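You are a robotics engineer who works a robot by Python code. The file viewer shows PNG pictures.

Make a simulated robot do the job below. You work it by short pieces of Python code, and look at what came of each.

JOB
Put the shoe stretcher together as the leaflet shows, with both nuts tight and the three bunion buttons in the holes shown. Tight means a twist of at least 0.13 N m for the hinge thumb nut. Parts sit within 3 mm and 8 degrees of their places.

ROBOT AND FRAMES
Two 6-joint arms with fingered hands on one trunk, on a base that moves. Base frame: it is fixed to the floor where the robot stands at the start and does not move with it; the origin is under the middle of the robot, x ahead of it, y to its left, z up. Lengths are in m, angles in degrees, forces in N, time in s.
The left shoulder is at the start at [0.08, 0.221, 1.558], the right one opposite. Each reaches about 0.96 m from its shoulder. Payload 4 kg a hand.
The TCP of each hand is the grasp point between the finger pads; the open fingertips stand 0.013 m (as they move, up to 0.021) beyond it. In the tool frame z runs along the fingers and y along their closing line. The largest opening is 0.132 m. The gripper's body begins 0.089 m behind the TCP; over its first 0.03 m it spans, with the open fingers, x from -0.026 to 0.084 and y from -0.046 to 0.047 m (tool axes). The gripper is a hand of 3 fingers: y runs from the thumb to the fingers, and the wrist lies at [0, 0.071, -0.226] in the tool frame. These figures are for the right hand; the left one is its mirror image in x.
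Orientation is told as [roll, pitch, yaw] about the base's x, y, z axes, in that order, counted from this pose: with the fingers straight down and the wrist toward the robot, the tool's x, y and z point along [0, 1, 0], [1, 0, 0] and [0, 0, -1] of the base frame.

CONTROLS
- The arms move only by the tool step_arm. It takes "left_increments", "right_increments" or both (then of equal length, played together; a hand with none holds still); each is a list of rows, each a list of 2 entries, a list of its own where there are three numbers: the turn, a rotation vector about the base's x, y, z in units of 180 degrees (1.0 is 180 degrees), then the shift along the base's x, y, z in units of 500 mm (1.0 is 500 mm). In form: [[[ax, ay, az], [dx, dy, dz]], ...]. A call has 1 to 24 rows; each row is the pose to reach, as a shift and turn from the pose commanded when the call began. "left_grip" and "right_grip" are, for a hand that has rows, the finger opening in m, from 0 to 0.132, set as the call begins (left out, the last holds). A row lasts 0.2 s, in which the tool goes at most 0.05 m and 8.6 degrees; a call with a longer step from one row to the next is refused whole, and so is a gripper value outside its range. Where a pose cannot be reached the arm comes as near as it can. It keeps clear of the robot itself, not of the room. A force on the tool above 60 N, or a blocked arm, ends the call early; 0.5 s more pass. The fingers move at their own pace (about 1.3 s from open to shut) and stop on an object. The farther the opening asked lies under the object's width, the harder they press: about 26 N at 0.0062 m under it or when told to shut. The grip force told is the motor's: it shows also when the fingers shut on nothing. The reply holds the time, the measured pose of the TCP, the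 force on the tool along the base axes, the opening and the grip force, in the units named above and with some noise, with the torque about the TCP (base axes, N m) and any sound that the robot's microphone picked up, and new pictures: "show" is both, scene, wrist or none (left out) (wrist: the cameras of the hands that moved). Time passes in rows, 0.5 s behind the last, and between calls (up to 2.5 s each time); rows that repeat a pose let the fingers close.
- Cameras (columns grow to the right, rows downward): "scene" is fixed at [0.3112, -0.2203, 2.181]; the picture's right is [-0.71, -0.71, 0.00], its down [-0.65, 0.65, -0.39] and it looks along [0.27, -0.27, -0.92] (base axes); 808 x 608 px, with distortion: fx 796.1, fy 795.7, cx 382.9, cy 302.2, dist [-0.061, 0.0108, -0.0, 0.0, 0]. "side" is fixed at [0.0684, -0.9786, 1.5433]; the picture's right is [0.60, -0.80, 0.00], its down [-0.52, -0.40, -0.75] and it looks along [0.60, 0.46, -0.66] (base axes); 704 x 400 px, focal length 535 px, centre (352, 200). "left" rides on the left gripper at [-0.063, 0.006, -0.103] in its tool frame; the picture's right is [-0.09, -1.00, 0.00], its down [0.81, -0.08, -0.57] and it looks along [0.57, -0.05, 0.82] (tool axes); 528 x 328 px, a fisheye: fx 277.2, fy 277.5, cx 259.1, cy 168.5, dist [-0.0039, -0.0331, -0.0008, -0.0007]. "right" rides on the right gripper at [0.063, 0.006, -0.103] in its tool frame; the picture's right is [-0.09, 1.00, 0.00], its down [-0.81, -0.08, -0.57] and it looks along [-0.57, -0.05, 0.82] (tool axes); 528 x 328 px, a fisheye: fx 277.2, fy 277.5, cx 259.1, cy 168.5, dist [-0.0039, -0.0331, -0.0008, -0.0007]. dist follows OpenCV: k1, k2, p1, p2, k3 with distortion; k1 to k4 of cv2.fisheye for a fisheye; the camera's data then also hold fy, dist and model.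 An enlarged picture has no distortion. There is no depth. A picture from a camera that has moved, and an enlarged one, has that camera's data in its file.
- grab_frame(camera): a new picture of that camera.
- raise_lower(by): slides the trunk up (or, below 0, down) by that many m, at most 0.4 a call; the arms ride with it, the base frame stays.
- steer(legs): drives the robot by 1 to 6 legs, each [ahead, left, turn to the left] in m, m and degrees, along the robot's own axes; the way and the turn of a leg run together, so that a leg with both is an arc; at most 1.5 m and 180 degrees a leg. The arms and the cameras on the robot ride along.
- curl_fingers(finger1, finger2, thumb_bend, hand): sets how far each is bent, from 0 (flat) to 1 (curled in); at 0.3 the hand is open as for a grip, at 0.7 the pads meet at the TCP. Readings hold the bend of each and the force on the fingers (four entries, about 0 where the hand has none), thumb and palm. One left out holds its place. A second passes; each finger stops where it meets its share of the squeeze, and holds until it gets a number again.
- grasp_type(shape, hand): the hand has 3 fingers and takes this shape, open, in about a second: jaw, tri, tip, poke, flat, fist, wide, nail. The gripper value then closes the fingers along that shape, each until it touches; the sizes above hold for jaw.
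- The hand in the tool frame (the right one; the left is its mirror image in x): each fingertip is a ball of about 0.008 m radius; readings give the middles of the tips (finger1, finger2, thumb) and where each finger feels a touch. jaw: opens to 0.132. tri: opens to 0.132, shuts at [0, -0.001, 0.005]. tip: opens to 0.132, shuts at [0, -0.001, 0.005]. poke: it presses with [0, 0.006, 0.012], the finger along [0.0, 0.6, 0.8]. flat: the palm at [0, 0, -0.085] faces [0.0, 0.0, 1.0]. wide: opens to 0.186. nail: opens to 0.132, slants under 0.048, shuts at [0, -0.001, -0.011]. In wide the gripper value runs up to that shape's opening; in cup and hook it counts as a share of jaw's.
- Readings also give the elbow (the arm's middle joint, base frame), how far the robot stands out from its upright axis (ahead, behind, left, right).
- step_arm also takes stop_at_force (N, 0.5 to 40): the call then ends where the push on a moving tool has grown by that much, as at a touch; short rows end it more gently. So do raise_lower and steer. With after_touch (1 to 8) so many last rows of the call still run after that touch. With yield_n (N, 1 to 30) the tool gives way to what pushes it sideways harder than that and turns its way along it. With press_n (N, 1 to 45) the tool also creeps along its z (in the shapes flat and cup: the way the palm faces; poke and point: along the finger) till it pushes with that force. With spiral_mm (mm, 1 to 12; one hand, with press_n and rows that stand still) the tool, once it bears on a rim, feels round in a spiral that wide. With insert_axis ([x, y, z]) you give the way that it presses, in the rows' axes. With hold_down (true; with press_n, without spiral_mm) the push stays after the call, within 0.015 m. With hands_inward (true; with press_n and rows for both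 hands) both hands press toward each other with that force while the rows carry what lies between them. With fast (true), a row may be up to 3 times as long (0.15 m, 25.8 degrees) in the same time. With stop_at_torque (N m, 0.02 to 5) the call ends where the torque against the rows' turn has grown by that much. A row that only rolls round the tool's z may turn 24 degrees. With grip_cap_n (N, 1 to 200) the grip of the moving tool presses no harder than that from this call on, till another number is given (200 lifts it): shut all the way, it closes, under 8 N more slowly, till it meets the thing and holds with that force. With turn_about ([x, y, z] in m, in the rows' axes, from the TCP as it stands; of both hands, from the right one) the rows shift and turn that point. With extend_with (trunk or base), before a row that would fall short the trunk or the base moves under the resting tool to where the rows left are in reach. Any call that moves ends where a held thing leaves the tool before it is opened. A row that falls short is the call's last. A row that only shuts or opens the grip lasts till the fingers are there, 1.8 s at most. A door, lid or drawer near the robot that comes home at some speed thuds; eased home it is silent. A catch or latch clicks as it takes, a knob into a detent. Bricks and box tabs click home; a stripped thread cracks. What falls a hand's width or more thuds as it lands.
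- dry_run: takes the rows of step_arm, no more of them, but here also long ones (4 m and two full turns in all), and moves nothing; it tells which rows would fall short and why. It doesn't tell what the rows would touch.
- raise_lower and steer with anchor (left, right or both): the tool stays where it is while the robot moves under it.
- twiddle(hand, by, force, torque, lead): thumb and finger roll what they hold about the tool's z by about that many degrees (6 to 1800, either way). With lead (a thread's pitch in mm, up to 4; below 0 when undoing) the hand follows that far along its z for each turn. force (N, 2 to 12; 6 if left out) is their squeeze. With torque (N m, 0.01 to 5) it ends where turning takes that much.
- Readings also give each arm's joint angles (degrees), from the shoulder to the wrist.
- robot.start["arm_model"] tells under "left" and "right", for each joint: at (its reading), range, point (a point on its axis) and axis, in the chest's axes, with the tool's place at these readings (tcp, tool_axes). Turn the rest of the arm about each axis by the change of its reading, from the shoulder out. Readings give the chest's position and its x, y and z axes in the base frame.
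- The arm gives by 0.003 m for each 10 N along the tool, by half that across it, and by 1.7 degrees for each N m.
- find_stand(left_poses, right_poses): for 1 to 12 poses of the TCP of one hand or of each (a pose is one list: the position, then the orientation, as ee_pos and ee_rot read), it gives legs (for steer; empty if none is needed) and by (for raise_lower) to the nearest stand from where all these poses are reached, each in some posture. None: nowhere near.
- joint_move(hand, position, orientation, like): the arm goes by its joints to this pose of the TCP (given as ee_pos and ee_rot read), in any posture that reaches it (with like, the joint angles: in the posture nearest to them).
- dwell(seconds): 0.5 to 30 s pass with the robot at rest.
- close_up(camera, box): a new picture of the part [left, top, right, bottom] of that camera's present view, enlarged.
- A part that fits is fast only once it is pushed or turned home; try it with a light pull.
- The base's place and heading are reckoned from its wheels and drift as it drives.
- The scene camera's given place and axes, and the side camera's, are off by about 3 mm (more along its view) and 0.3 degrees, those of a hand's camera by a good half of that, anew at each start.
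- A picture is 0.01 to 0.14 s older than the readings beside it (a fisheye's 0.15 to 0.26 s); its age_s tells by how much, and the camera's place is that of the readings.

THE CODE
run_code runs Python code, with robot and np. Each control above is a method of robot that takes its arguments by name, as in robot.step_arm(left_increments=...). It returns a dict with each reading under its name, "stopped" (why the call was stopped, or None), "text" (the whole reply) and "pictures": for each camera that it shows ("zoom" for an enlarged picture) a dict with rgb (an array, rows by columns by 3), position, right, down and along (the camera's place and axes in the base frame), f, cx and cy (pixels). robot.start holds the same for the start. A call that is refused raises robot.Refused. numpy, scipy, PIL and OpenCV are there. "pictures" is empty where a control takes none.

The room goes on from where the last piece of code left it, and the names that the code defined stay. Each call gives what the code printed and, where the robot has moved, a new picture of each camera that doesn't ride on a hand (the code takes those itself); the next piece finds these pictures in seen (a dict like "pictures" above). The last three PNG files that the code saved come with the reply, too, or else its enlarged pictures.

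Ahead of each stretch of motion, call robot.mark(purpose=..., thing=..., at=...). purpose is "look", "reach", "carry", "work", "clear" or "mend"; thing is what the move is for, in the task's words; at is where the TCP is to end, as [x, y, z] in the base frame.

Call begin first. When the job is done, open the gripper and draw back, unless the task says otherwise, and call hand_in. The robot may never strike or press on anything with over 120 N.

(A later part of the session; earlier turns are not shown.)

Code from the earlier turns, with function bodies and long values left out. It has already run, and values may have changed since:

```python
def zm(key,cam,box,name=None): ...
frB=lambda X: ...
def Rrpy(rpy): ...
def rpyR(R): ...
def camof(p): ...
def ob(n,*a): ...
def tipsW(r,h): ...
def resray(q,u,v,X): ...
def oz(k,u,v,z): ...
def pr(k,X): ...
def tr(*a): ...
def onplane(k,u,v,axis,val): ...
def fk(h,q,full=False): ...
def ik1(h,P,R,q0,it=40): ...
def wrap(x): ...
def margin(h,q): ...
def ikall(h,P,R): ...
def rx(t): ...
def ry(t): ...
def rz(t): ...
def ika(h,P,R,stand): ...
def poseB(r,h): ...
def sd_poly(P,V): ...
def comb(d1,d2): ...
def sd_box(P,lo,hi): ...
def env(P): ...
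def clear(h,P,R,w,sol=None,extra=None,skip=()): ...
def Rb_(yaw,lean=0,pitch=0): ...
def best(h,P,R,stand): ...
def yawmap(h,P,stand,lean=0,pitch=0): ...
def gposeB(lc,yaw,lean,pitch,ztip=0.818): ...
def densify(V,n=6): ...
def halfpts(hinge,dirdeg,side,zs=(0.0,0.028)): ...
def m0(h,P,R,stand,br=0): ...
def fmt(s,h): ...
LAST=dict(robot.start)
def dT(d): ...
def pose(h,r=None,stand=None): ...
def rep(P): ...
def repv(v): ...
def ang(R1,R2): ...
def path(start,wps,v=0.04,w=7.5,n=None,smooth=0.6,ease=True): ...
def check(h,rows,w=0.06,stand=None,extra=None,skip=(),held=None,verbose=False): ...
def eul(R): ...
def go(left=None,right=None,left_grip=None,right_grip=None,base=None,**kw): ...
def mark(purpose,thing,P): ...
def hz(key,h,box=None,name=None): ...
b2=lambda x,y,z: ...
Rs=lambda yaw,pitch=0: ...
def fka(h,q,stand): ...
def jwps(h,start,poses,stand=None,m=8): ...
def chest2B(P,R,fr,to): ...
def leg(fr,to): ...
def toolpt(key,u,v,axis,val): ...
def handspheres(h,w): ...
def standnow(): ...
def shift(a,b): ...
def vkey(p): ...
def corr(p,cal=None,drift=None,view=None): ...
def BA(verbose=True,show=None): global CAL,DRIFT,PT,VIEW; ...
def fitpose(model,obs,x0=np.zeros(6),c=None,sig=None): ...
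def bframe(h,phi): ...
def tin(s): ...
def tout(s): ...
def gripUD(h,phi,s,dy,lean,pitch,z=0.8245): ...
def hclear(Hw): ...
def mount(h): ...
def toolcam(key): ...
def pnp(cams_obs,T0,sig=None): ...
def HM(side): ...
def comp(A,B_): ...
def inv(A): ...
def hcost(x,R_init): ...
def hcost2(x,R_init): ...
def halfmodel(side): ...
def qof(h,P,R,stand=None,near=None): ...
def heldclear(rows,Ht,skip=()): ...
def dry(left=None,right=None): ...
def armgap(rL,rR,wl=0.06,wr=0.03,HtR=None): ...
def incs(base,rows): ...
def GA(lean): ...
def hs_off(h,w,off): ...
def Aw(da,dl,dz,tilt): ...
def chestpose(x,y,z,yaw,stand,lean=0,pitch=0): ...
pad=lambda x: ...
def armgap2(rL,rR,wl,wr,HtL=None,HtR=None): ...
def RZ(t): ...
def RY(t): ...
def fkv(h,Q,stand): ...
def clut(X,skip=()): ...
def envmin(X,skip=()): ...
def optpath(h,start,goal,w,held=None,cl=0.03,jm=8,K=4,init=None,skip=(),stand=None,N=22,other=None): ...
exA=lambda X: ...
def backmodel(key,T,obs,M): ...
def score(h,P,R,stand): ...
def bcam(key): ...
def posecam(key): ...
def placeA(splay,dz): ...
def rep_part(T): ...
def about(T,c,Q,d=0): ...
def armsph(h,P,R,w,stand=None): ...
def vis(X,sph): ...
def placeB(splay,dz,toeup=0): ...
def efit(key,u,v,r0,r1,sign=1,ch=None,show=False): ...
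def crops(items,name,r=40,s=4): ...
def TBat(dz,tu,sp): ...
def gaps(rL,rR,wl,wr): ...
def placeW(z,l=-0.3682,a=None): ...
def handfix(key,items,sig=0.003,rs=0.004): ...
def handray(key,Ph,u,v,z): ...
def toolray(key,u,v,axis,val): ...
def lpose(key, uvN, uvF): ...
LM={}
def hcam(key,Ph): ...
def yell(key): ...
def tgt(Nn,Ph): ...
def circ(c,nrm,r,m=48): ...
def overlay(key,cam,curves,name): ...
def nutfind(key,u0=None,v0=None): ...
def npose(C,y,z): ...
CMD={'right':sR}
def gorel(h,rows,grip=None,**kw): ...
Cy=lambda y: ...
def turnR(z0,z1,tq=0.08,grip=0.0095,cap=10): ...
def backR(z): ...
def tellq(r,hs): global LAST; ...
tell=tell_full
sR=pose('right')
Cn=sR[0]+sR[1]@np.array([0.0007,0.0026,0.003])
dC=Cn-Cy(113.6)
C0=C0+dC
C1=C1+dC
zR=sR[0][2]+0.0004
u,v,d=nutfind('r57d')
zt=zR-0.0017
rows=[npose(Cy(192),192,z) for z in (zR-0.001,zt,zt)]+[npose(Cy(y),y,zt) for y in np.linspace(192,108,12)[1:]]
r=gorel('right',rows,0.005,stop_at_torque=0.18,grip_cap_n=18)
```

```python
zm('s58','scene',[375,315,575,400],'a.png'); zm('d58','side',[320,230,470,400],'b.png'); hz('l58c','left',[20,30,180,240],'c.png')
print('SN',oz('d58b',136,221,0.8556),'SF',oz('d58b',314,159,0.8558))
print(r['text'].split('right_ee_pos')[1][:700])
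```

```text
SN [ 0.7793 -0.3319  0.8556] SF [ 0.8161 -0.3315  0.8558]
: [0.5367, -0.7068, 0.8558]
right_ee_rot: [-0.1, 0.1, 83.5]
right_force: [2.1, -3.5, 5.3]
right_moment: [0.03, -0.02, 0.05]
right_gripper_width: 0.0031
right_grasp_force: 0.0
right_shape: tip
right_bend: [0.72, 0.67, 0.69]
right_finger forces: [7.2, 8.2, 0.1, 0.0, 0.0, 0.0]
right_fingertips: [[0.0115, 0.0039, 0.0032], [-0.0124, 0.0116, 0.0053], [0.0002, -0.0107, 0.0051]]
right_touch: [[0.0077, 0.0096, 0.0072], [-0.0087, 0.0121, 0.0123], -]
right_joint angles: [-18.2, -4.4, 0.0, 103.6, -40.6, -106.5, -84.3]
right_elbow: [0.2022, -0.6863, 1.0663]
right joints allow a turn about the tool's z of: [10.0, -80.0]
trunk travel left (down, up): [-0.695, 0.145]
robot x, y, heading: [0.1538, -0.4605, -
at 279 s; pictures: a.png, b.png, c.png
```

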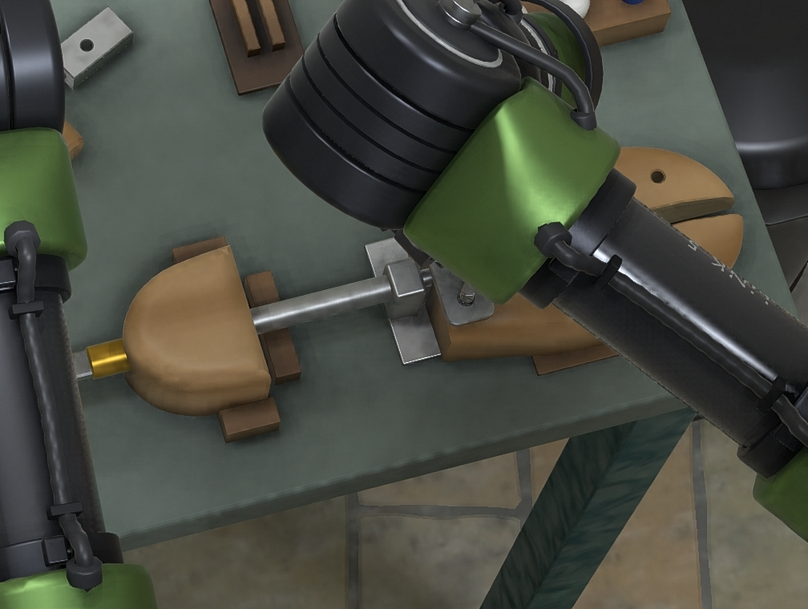

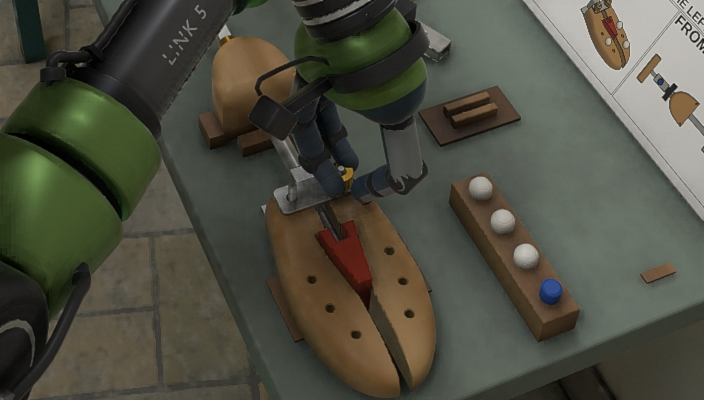

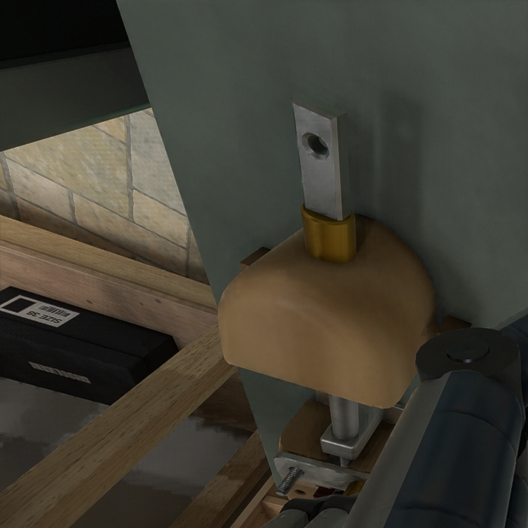

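```python
sR=pose('right'); CMD['right']=sR
mark('mend','hinge thumb nut (far stud)',sR[0])
r=gorel('right',[(sR[0]+[0,0,0.004],sR[1]),(sR[0]+[0,0,0.009],sR[1])],None)
zm('d59b','side',[370,283,420,330],'b.png'); hz('r59d','right',[215,95,315,195],'a.png')
print(LAST['right_fingertips'])
```

```text
right t=279.8 [ 0.8159 -0.3378  0.8633] yaw 114.0 lean 0.5 pitch -0.5 F [ 2.4 -1.  -6.1] M [-0.28 -0.17 -0.13] w 0.0068 g 0.0 ff [45.7, 100.6, 0.0, 0.0, 0.0, 0.0] q [-18.6, -4.5, 0.0, 104.8, -41.3, -107.6, -84.8]
  > right joints allow a turn about the tool's z of: [10.0, -80.0]
[[0.0128, 0.0107, 0.0058], [-0.0122, 0.0171, 0.0072], [0.0, -0.0105, 0.0039]]
at 281 s; pictures: scene, side, b.png, a.png
```

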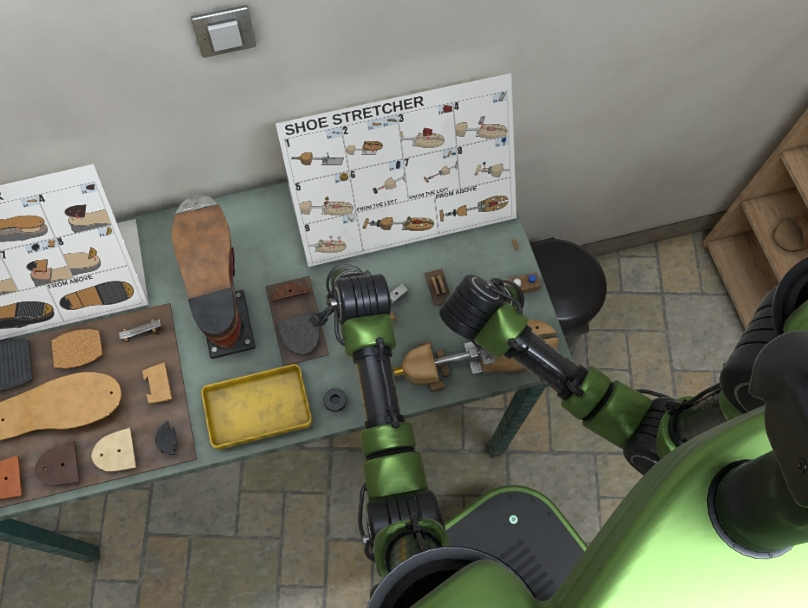

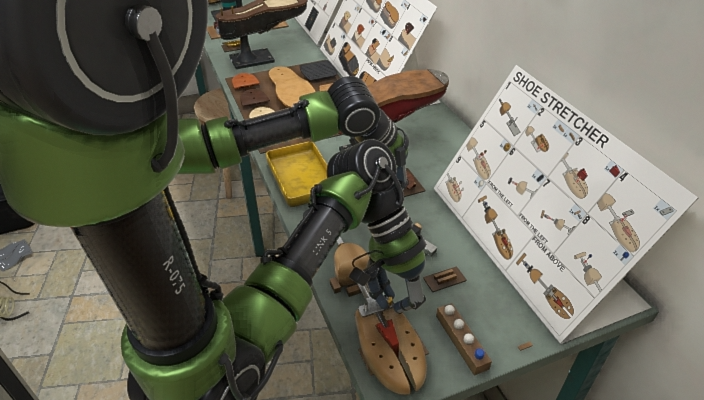

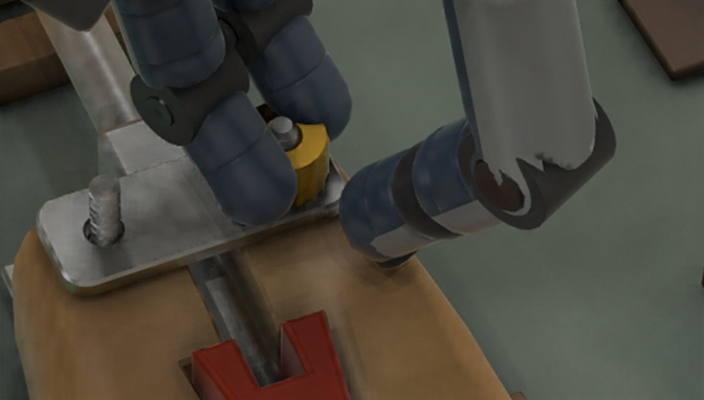

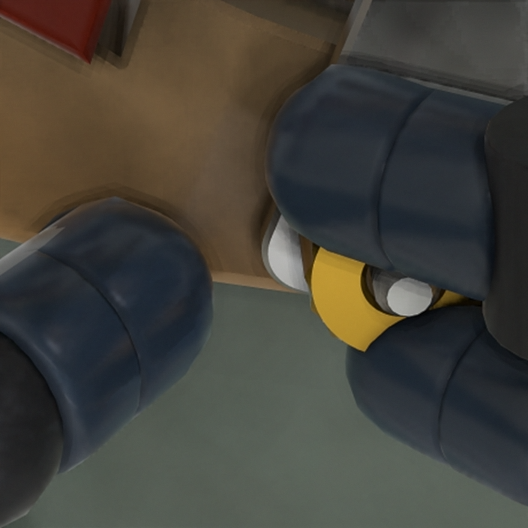

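```python
zm('s59','scene',[375,315,575,400],'a.png'); zm('d59','side',[320,230,470,400],'b.png'); hz('l59c','left',[20,30,180,240],'c.png')
print(r['text'].split('right_ee_pos')[1][:520])
```

```text
: [0.5348, -0.7061, 0.8636]
right_ee_rot: [-0.2, 0.7, 83.5]
right_force: [1.5, -2.1, -6.1]
right_moment: [-0.33, 0.0, -0.13]
right_gripper_width: 0.0068
right_grasp_force: 0.0
right_shape: tip
right_bend: [0.68, 0.64, 0.68]
right_finger forces: [45.7, 100.6, 0.0, 0.0, 0.0, 0.0]
right_fingertips: [[0.0128, 0.0107, 0.0058], [-0.0122, 0.0171, 0.0072], [0.0, -0.0105, 0.0039]]
right_touch: [[0.0082, 0.0125, 0.0129], [-0.0091, 0.0179, 0.0152], -]
right_joint angles: [-18.6, -4.5, 0.0, 104.8, -41.3, -107.6, -84.8]
right_e
at 284 s; pictures: a.png, b.png, c.png
```

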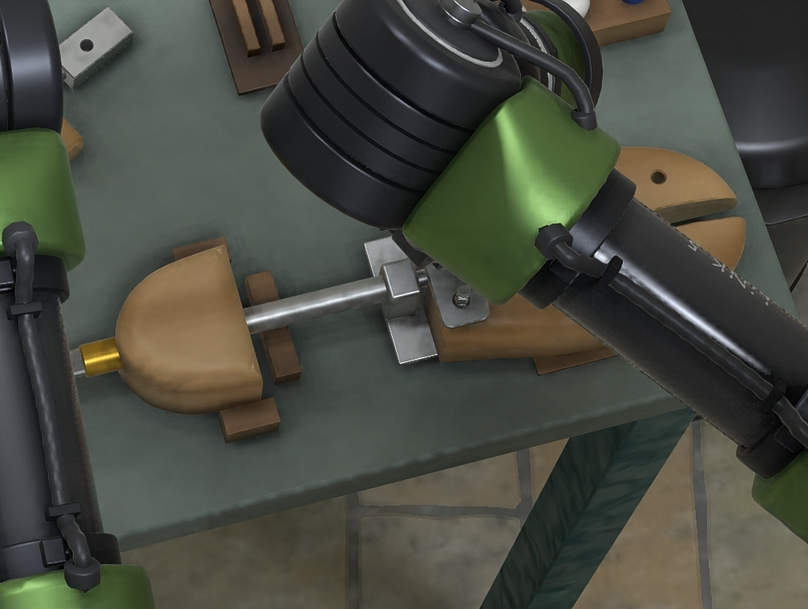

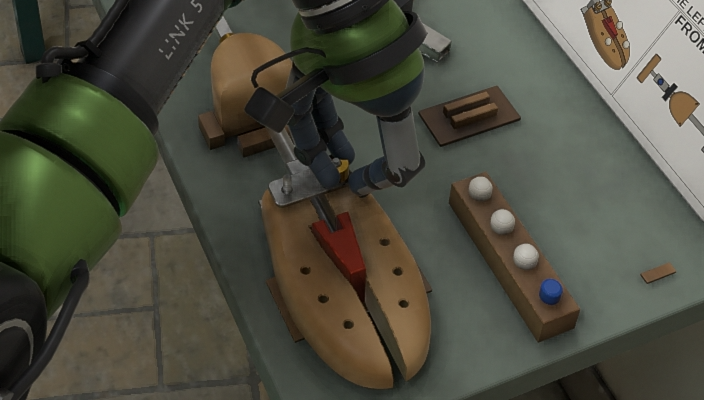

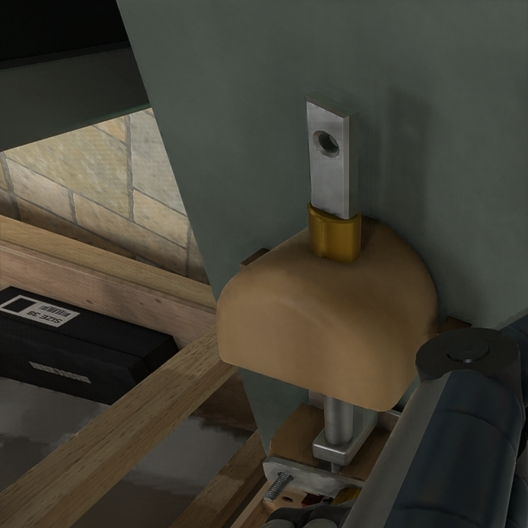

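```python
zm('d60b','side',[370,283,420,330],'b.png'); zm('s60b','scene',[465,325,515,375],'a.png'); hz('r60d','right',[215,95,315,195],'c.png')
print('SN',tr('s59',462,296,'d59b',103,188),'A3',tr('s59',658,177,'d59',403,303))
print('before: SN',tr('s58',466,296,'d58b',136,221),'A3',tr('s58',657,176,'d58',406,311),'orig',LM['A3'])
```

```text
SN (array([ 0.7753, -0.3255,  0.8598]), [0.08, 0.08]) A3 (array([ 0.8125, -0.4321,  0.8407]), [0.12, 0.12])
before: SN (array([ 0.7791, -0.3292,  0.8513]), [1.51, 1.51]) A3 (array([ 0.8149, -0.4339,  0.8333]), [0.67, 0.67]) orig [ 0.8164 -0.44    0.8306]
at 287 s; pictures: b.png, a.png, c.png
```

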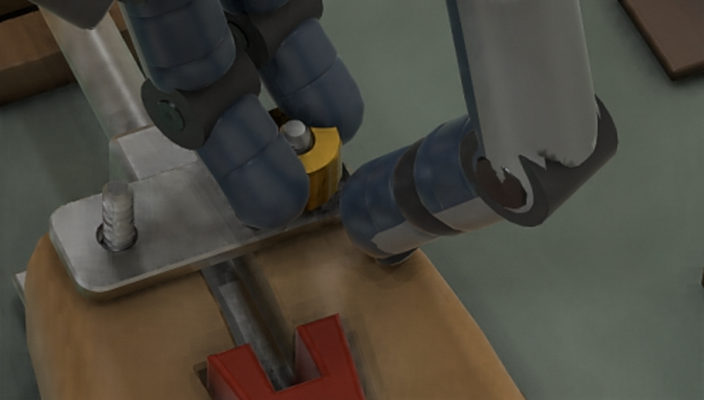

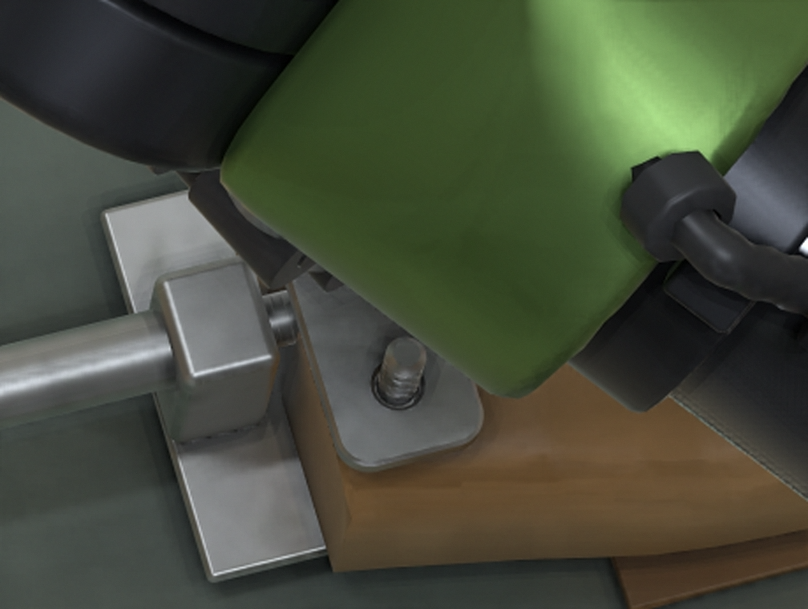

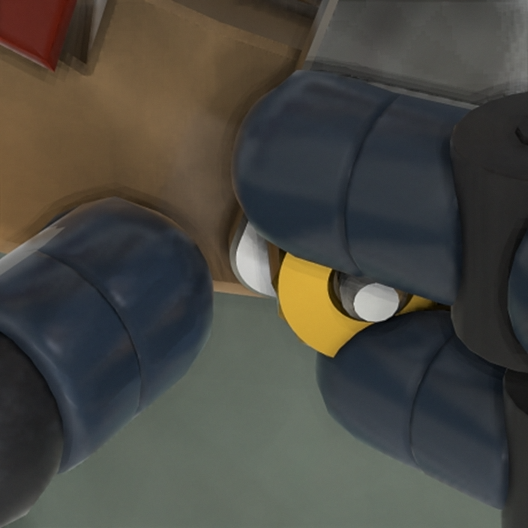

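```python
Xn,e=tr('s60b',407,350,'d60b',116,193); print(Xn,e)
pF=oz('s60b',103,212,0.808); pN=oz('s60b',213,582,0.808); print(pF,pN)
sR=CMD['right']; d=np.array([0.7806-Xn[0],-0.3315-Xn[1],0]); d=np.clip(d,-0.005,0.005); print(d)
rows=[(sR[0]+d*0.6,sR[1]),(sR[0]+d-[0,0,0.002],sR[1]),(sR[0]+d-[0,0,0.005],sR[1]),(sR[0]+d-[0,0,0.0075],sR[1])]
r=gorel('right',rows,None)
print(LAST['right_fingertips'],r.get('right_touch'))
zm('s61','scene',[375,315,575,400],'a.png'); zm('d61b','side',[370,283,420,330],'b.png'); hz('r61d','right',[215,95,315,195],'c.png')
```

```text
[ 0.7777 -0.3274  0.8597] [0.58, 0.58]
[ 0.8265 -0.3013  0.808 ] [ 0.7664 -0.3     0.808 ]
[ 0.0029 -0.0041  0.    ]
right t=289.6 [ 0.8207 -0.3393  0.8562] yaw 114.4 lean 0.1 pitch -0.2 F [-0.7 -1.1  0.4] M [ 0.06 -0.03  0.05] w 0.0054 g 0.0 ff [52.6, 69.1, 0.0, 0.0, 0.0, 0.0] q [-17.6, -4.5, 0.0, 103.8, -40.7, -106.0, -85.1]
  > right joints allow a turn about the tool's z of: [10.0, -80.0]
[[0.0126, 0.0081, 0.0044], [-0.0123, 0.0136, 0.0077], [0.0, -0.0105, 0.0039]] [[0.0081, 0.0091, 0.0107], [-0.0092, 0.016, 0.0153], None]
at 291 s; pictures: scene, side, a.png, b.png, c.png
```

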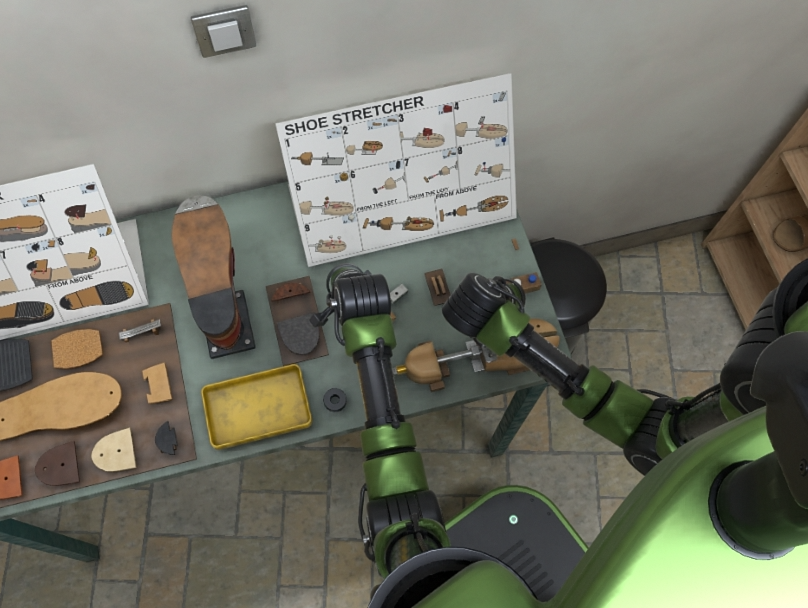

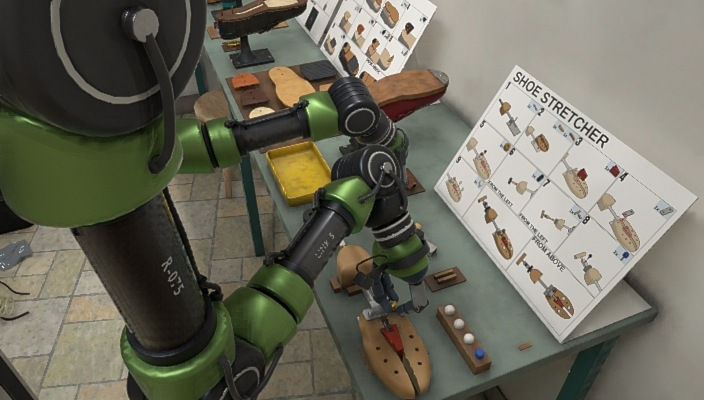

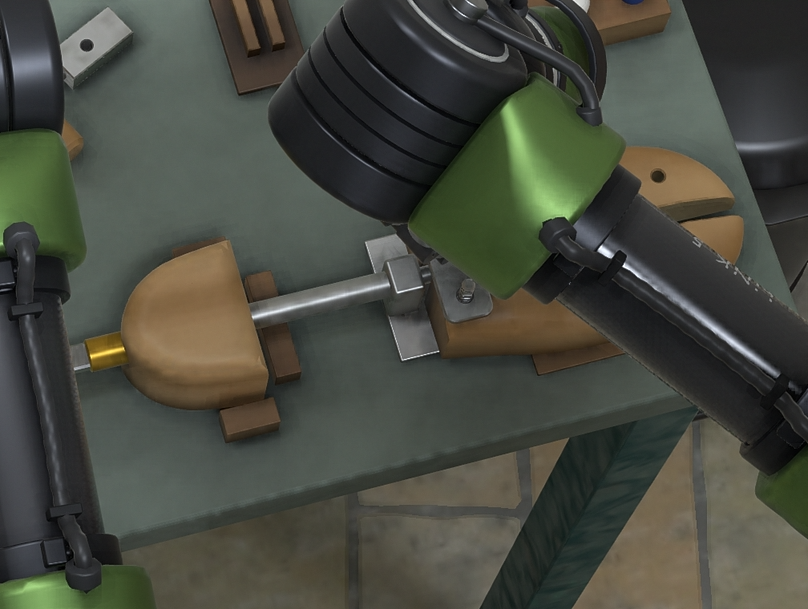

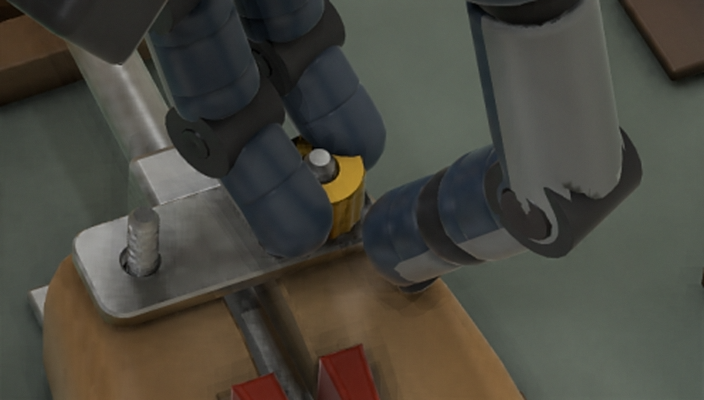

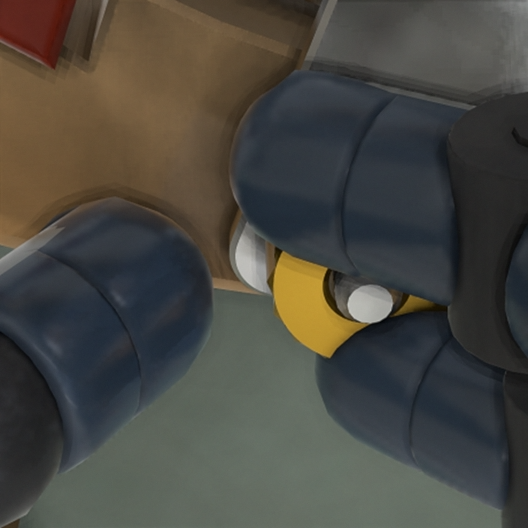

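```python
print(LAST['right_bend'])
r=tell(robot.curl_fingers(finger2=0.57,hand='right'),['right'])
print(LAST['right_bend'],LAST['right_fingertips'],r.get('right_touch'))
zm('d62b','side',[370,283,420,330],'b.png'); hz('r62d','right',[215,95,315,195],'a.png')
```

```text
[0.7, 0.66, 0.68]
right t=294.2 [ 0.8208 -0.3413  0.8555] yaw 114.2 lean 0.1 pitch -0.1 F [-0.1 -0.5 -0.6] M [ 0.03 -0.02 -0.01] w 0.0514 g 0.1 ff [0.0, 0.1, 0.1, 0.1, 0.0, 0.1] q [-17.6, -4.4, 0.0, 103.6, -40.6, -106.1, -85.0]
[0.42, 0.56, 0.68] [[0.012, 0.0547, 0.0088], [-0.0127, 0.0308, 0.0059], [0.0, -0.0105, 0.0039]] None
at 295 s; pictures: scene, side, b.png, a.png
```

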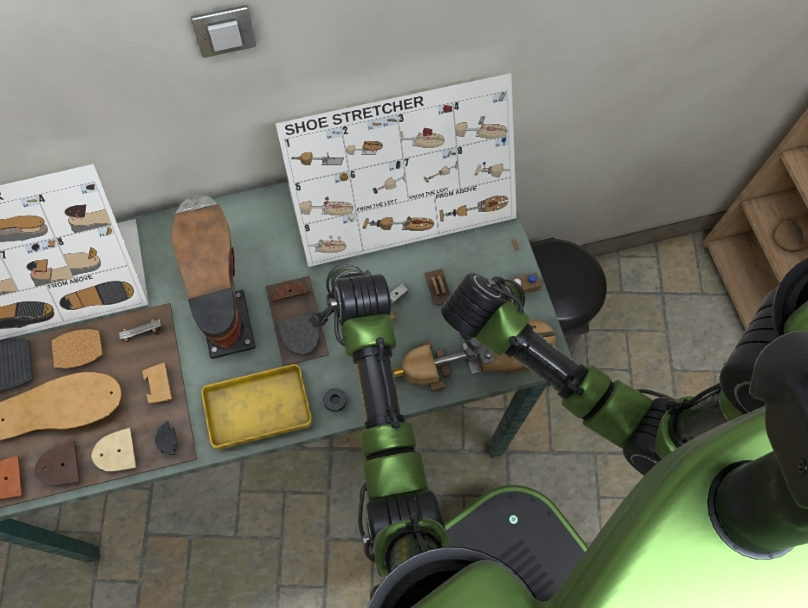

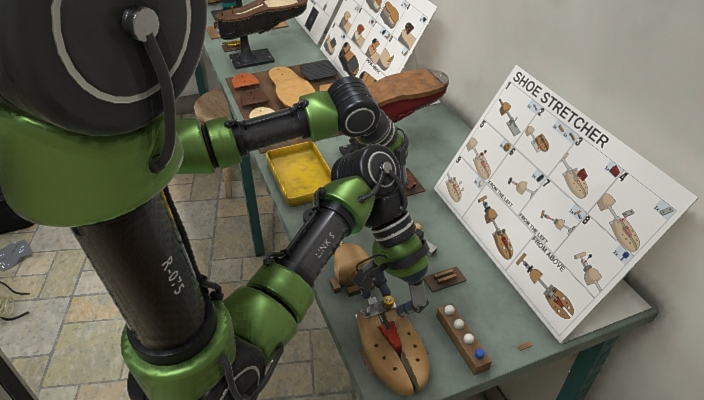

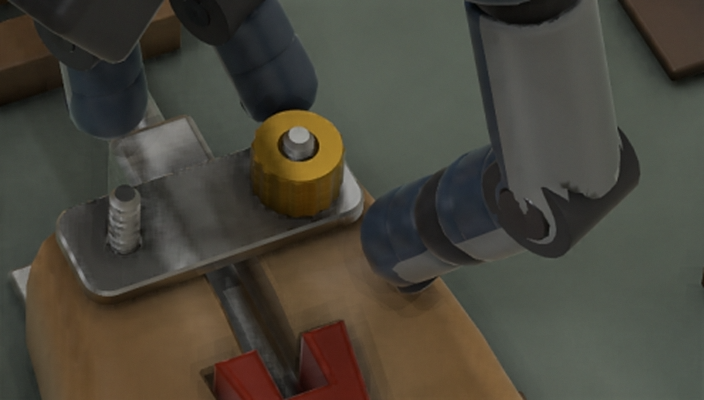

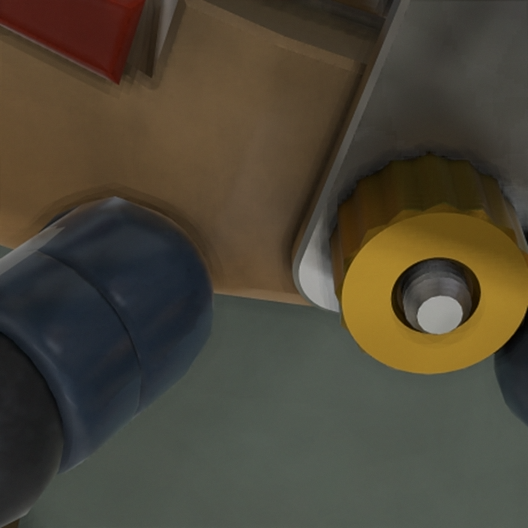

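```python
zm('s62','scene',[375,315,575,400],'a.png'); zm('d62','side',[320,230,470,400],'b.png'); zm('s62b','scene',[455,325,515,375],'c.png')
print('SN',oz('d62b',125,194,0.8556),'SF',oz('d62b',299,135,0.8558))
```

```text
SN [ 0.7798 -0.3254  0.8556] SF [ 0.8159 -0.3253  0.8558]
at 298 s; pictures: a.png, b.png, c.png
```

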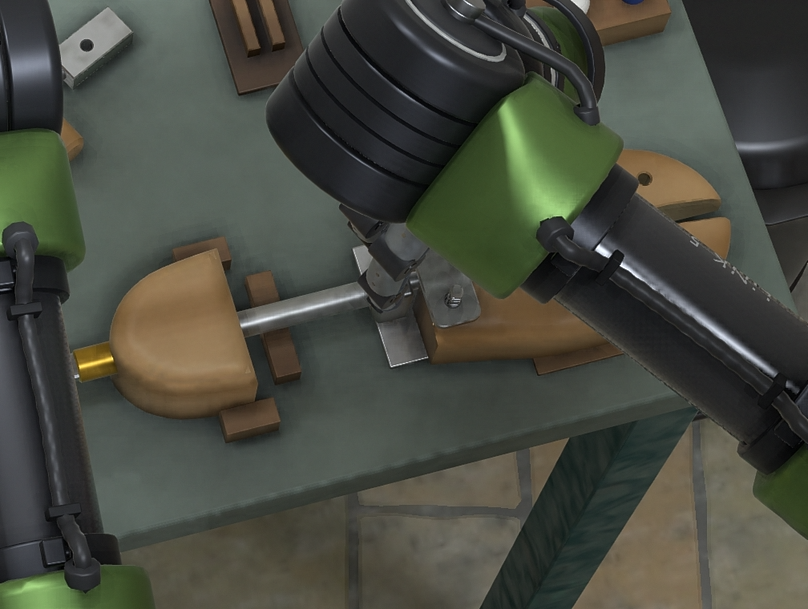

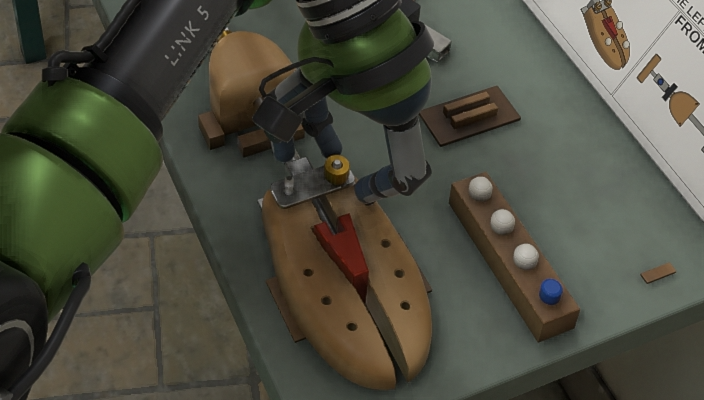

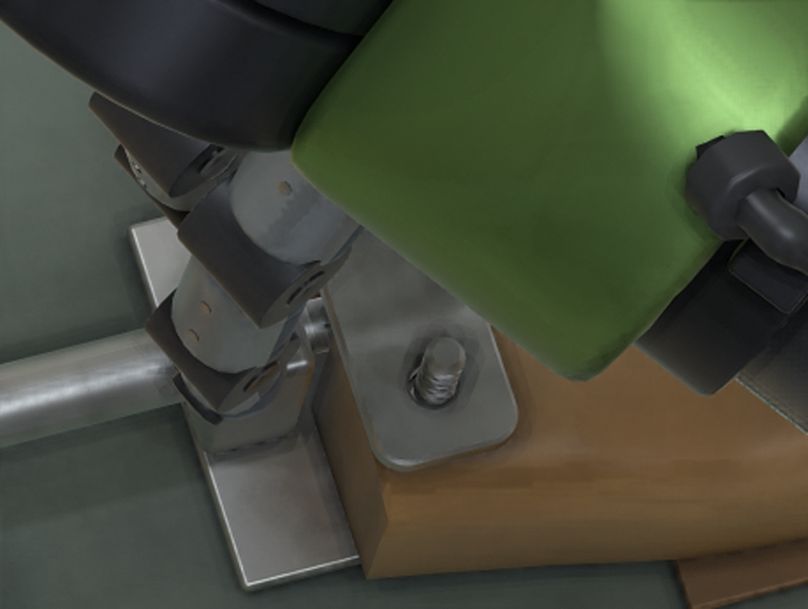

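```python
zm('d63','side',[374,292,398,314],'a.png'); hz('r63','right',[262,112,332,182],'b.png')
cd=bcam('d63'); SFn=oz('d62b',299,135,0.8558); SNn=oz('d62b',125,194,0.8556)
cv=[circ([*SFn[:2],0.8558],[0,0,1],0.002),circ([*SFn[:2],0.8522],[0,0,1],0.0084),circ([*SFn[:2],0.8418],[0,0,1],0.0089),circ([*SNn[:2],0.8418],[0,0,1],0.004),circ([*SNn[:2],0.8556],[0,0,1],0.002),
 np.array([[SNn[0]-0.006,SNn[1]-0.011,0.8418],[SFn[0]+0.006,SFn[1]-0.011,0.8418]]),np.array([[SNn[0]-0.006,SNn[1]+0.011,0.8418],[SFn[0]+0.006,SFn[1]+0.011,0.8418]])]
overlay('d63',cd,cv,'c.png')
```

```text
at 300 s; pictures: a.png, b.png, c.png
```

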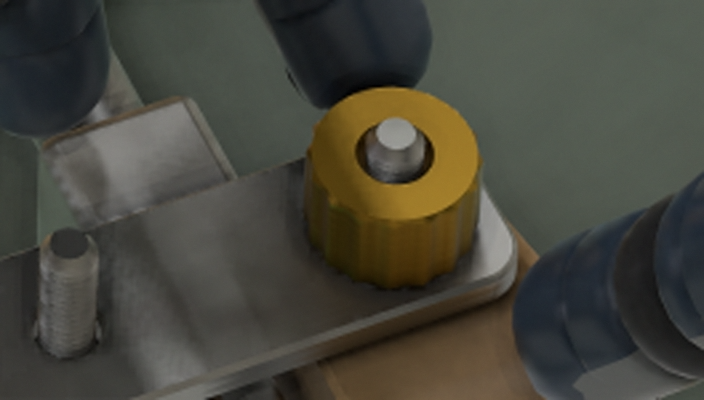

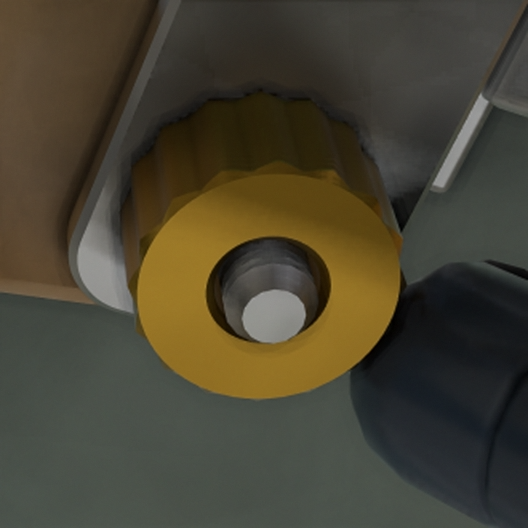

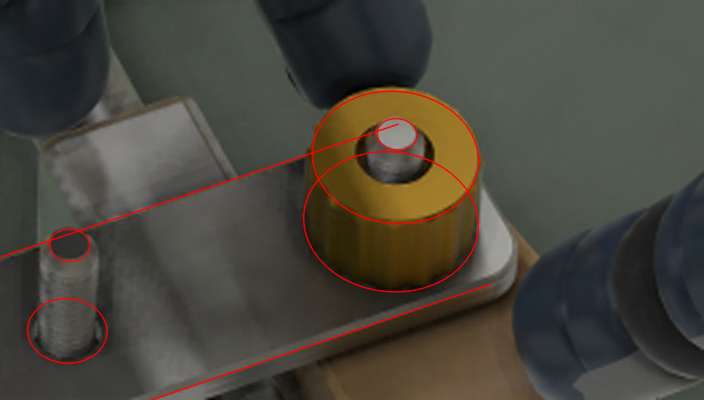

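```python
r=tell(robot.curl_fingers(finger1=0.33,finger2=0.57,thumb_bend=0.60,hand='right'),['right']); print(LAST['right_bend'],LAST['right_fingertips'])
hz('r64d','right',[235,95,335,195],'a.png'); u,v,d=nutfind('r64d'); print(u,v,d)
sR=pose('right'); CMD['right']=sR
ztool=sR[0][2]+0.0013-0.8527; nt=toolray('r64d',u,v,2,ztool); print(ztool,nt); CN=sR[0]+sR[1]@nt; print(CN)
def Rt(y,tl=4): return Rb_(y)@rx(-tl)
print('thumb, finger height with tilt',(Rt(120)@[0,-0.015,0.004])[2],(Rt(120)@[-0.012,0.013,0.0058])[2])
for y in (138,120,107): print(y,fmt(m0('right',CN,Rt(y),standnow()),'right'))
```

```text
right t=303.1 [ 0.8209 -0.3414  0.8557] yaw 114.2 lean 0.2 pitch -0.1 F [-0.8 -0.6 -0.6] M [0.02 0.02 0.03] w 0.0797 g 0.0 ff [0.0, 0.0, 0.1, 0.0, 0.1, 0.0] q [-17.6, -4.4, 0.0, 103.6, -40.7, -106.1, -85.0]
[0.33, 0.56, 0.6] [[0.0121, 0.069, 0.0049], [-0.0127, 0.0308, 0.0059], [-0.0009, -0.0248, 0.004]]
325.7821350097656 294.9593811035156 90.74296569824219
0.00426947583052284 [-0.0026  0.0183  0.0043]
[ 0.8158 -0.3237  0.8513]
thumb, finger height with tilt -0.0050366033072011766 -0.004879037332833351
138  23[ -17   -7  106  -35  -92 -103]
120  12[ -17   -4  103  -37 -102  -89]
107   5[ -17   -2  101  -36 -109  -78]
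at 303 s; pictures: scene, side, a.png
```

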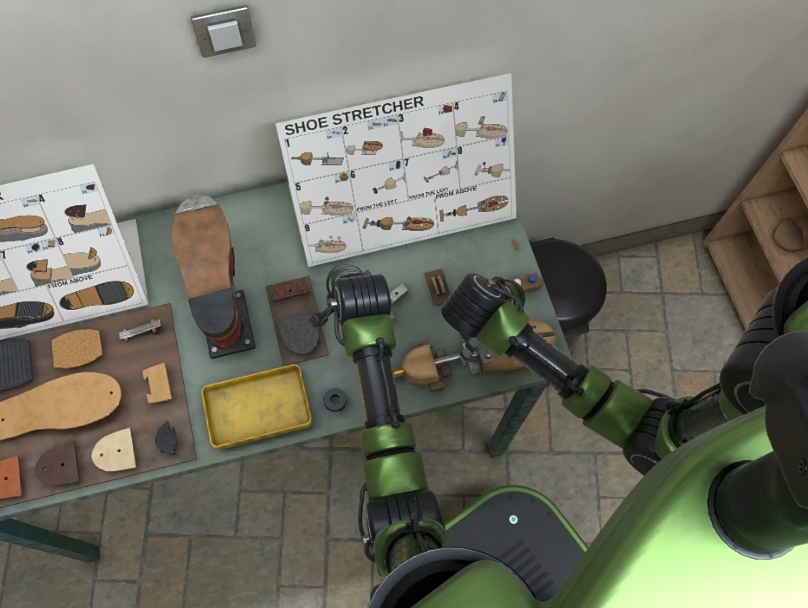

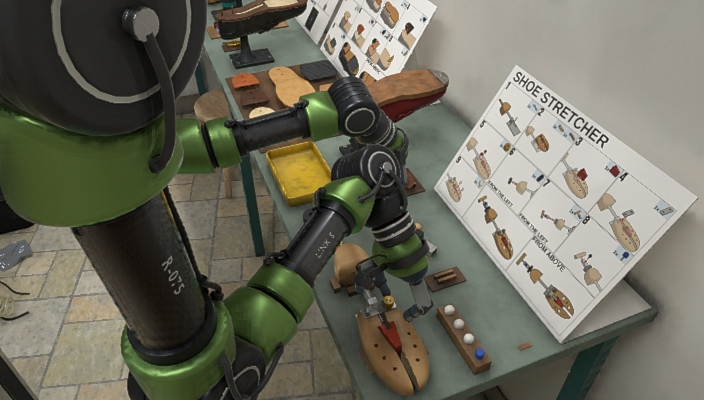

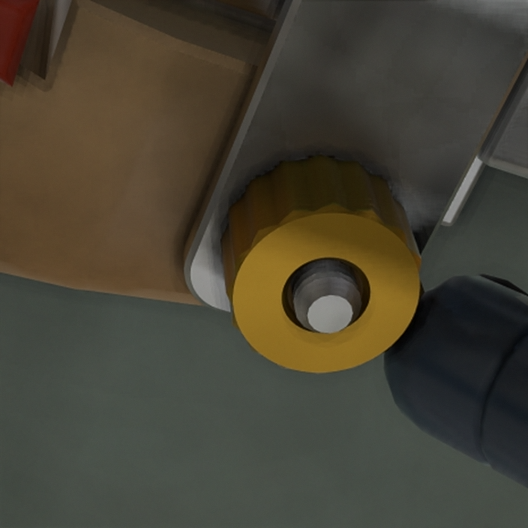

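```python
nt=toolray('r64d',u,v,2,0.0039); CN=sR[0]+sR[1]@nt
NB=np.array([-0.0062,-0.0005,0.0039]); zB=sR[0][2]-0.0015
def bpose(y,z=None,C=None):
    Rr=Rt(y); C=CN if C is None else C; return np.r_[(C-Rr@NB)[:2],zB if z is None else z],Rr
g_=bpose(138); print(g_[0]-sR[0])
rows=path(sR,[(g_[0]*0.6+sR[0]*0.4+[0,0,0.002],Rt(124,2)),g_],n=5,smooth=0.4)
r=gorel('right',rows,None)
hz('r65d','right',[215,95,315,195],'a.png'); u,v,d=nutfind('r65d'); print(u,v,d,toolray('r65d',u,v,2,0.0024),r.get('right_touch'))
zm('d65b','side',[370,283,420,330],'b.png')
```

```text
[-0.0096  0.0131 -0.0015]
right t=306.7 [ 0.8102 -0.3277  0.8532] yaw 138.0 lean -2.8 pitch 2.9 F [-0.  -0.1  0.4] M [-0.02 -0.    0.  ] w 0.0803 g 0.1 ff [0.0, 0.0, 0.1, 0.0, 0.0, 0.1] q [-17.7, -8.4, 0.0, 108.0, -35.5, -92.2, -103.3]
  > right joints allow a turn about the tool's z of: [30.0, -60.0]
241.66708374023438 360.41619873046875 89.35539245605469 [-0.007   0.0003  0.0024] None
at 307 s; pictures: scene, side, a.png, b.png
```

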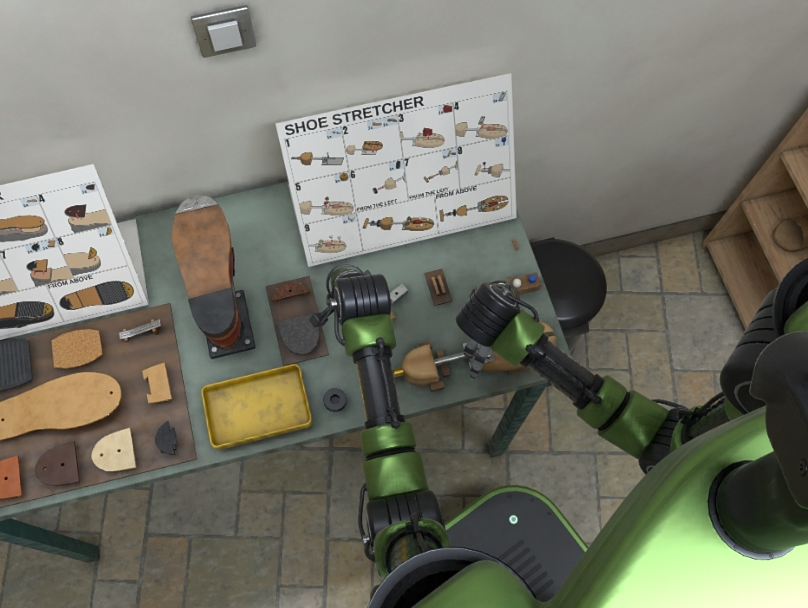

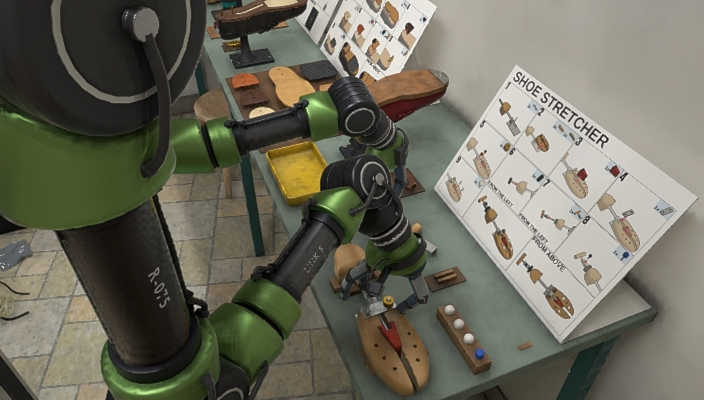

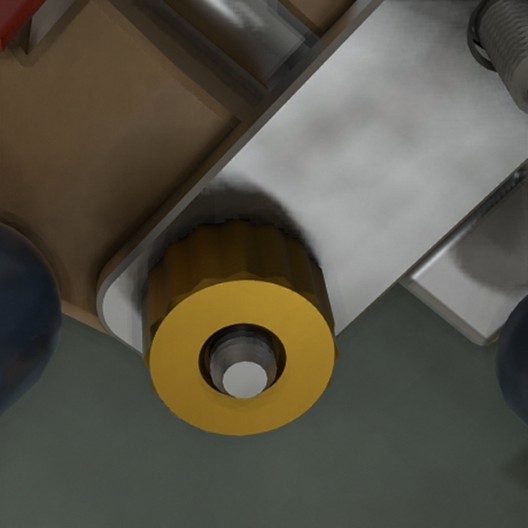

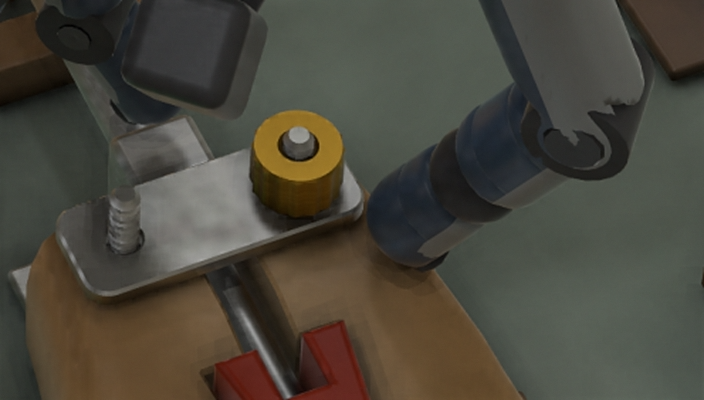

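```python
r=tell(robot.curl_fingers(finger2=0.695,thumb_bend=0.685,hand='right'),['right']); print(LAST['right_bend'],LAST['right_fingertips'],r.get('right_touch'))
hz('r66d','right',[215,95,315,195],'a.png'); u,v,d=nutfind('r66d'); print(u,v,d,toolray('r66d',u,v,2,0.002))
zm('d66b','side',[370,283,420,330],'b.png')
```

```text
right t=310.8 [ 0.8125 -0.3275  0.8551] yaw 137.9 lean -2.8 pitch 2.8 F [ 2.9 -1.5 -0.1] M [ 0.03  0.02 -0.04] w 0.0675 g 6.7 ff [0.0, 5.3, 0.0, 0.0, 8.1, 0.1] q [-17.5, -8.4, 0.0, 108.1, -35.5, -92.2, -103.3]
[0.33, 0.65, 0.68] [[0.0121, 0.069, 0.0049], [-0.012, 0.0158, 0.007], [-0.0001, -0.0132, 0.0036]] [None, [-0.0072, 0.0144, 0.0153], [-0.0035, -0.0106, 0.0086]]
257.1758117675781 353.7485656738281 89.00296020507812 [-0.0061  0.0018  0.002 ]
at 312 s; pictures: scene, side, a.png, b.png
```

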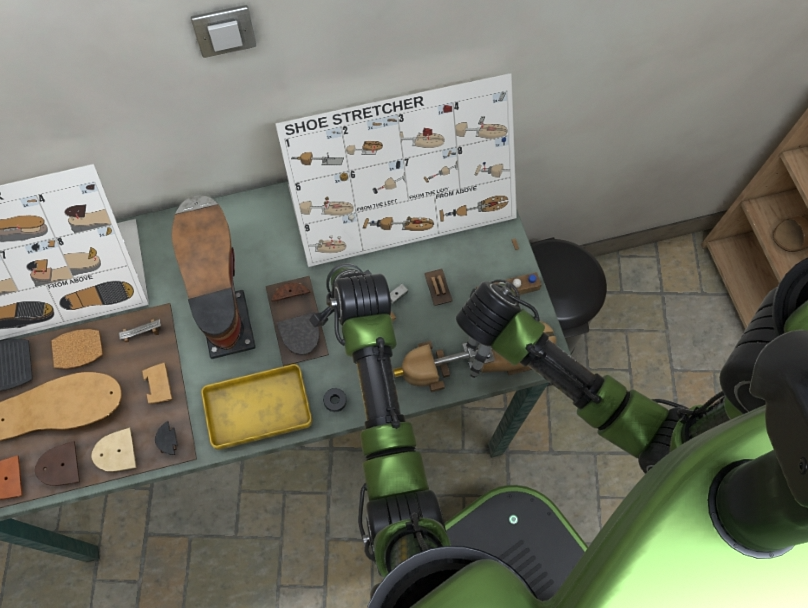

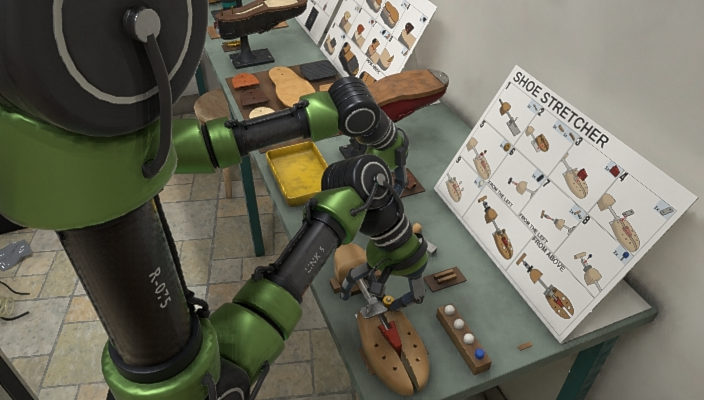

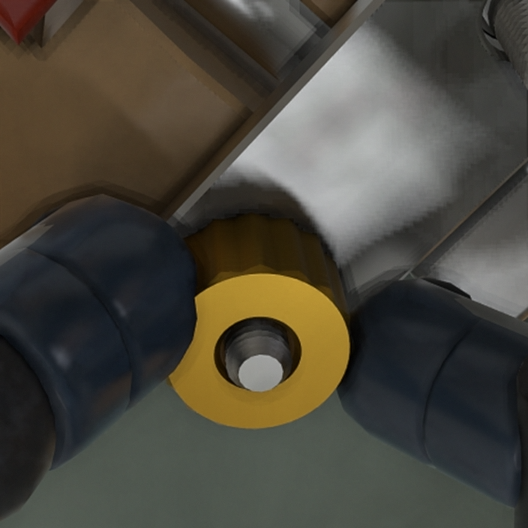

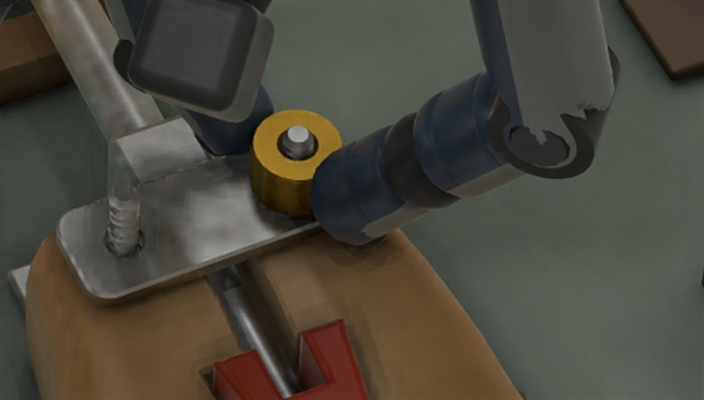

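```python
tell(robot.curl_fingers(finger2=0.625,thumb_bend=0.635,hand='right'),['right'])
def bpose(y,z=None,C=None,tl=0):
    Rr=Rt(y,tl); C=CN if C is None else C; return np.r_[(C-Rr@NB)[:2],zB if z is None else z],Rr
CN=CN+Rt(138)@[-0.0003,0.0003,0]
zB=zB+0.0027
r=gorel('right',[bpose(144,tl=1),bpose(150)],None,grip_cap_n=200)
hz('r67d','right',[215,95,315,195]); u,v,d=nutfind('r67d'); print(u,v,d,toolray('r67d',u,v,2,0.0047),r.get('right_touch'))
r=tell(robot.curl_fingers(finger2=0.70,thumb_bend=0.69,hand='right'),['right']); print(LAST['right_bend'],LAST['right_fingertips'],r.get('right_touch'))
hz('r68d','right',[215,95,315,195],'a.png'); zm('d68b','side',[370,283,420,330],'b.png')
```

```text
right t=314.7 [ 0.8121 -0.3271  0.8549] yaw 138.0 lean -2.8 pitch 2.8 F [0.4 0.  0.4] M [0.01 0.01 0.01] w 0.0754 g 0.1 ff [0.1, 0.1, 0.0, 0.1, 0.0, 0.0] q [-17.7, -8.4, 0.0, 108.1, -35.5, -92.2, -103.3]
right t=315.8 [ 0.8108 -0.3279  0.8568] yaw 150.0 lean -0.0 pitch -0.0 F [-0.9  0.   0.5] M [-0.02 -0.   -0.03] w 0.0754 g 0.0 ff [0.1, 0.1, 0.0, 0.0, 0.1, 0.1] q [-19.7, -10.8, 0.0, 110.0, -37.5, -84.8, -111.0]
  > right joints allow a turn about the tool's z of: [40.0, -50.0]
242.10772705078125 339.498291015625 87.95003509521484 [-0.0062  0.0005  0.0047] None
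right t=317.9 [ 0.8105 -0.3279  0.8565] yaw 150.0 lean -0.1 pitch 0.1 F [-1.6  0.8  0.3] M [-0.04  0.07  0.  ] w 0.065 g 6.0 ff [0.1, 7.0, 0.1, 0.0, 5.2, 0.1] q [-19.7, -10.8, 0.0, 110.0, -37.5, -84.8, -111.0]
[0.33, 0.69, 0.67] [[0.0121, 0.069, 0.0049], [-0.0117, 0.0093, 0.0066], [0.0, -0.0101, 0.0013]] [None, [-0.0096, 0.006, 0.0093], [-0.0029, -0.0082, 0.0076]]
at 319 s; pictures: scene, side, a.png, b.png
```

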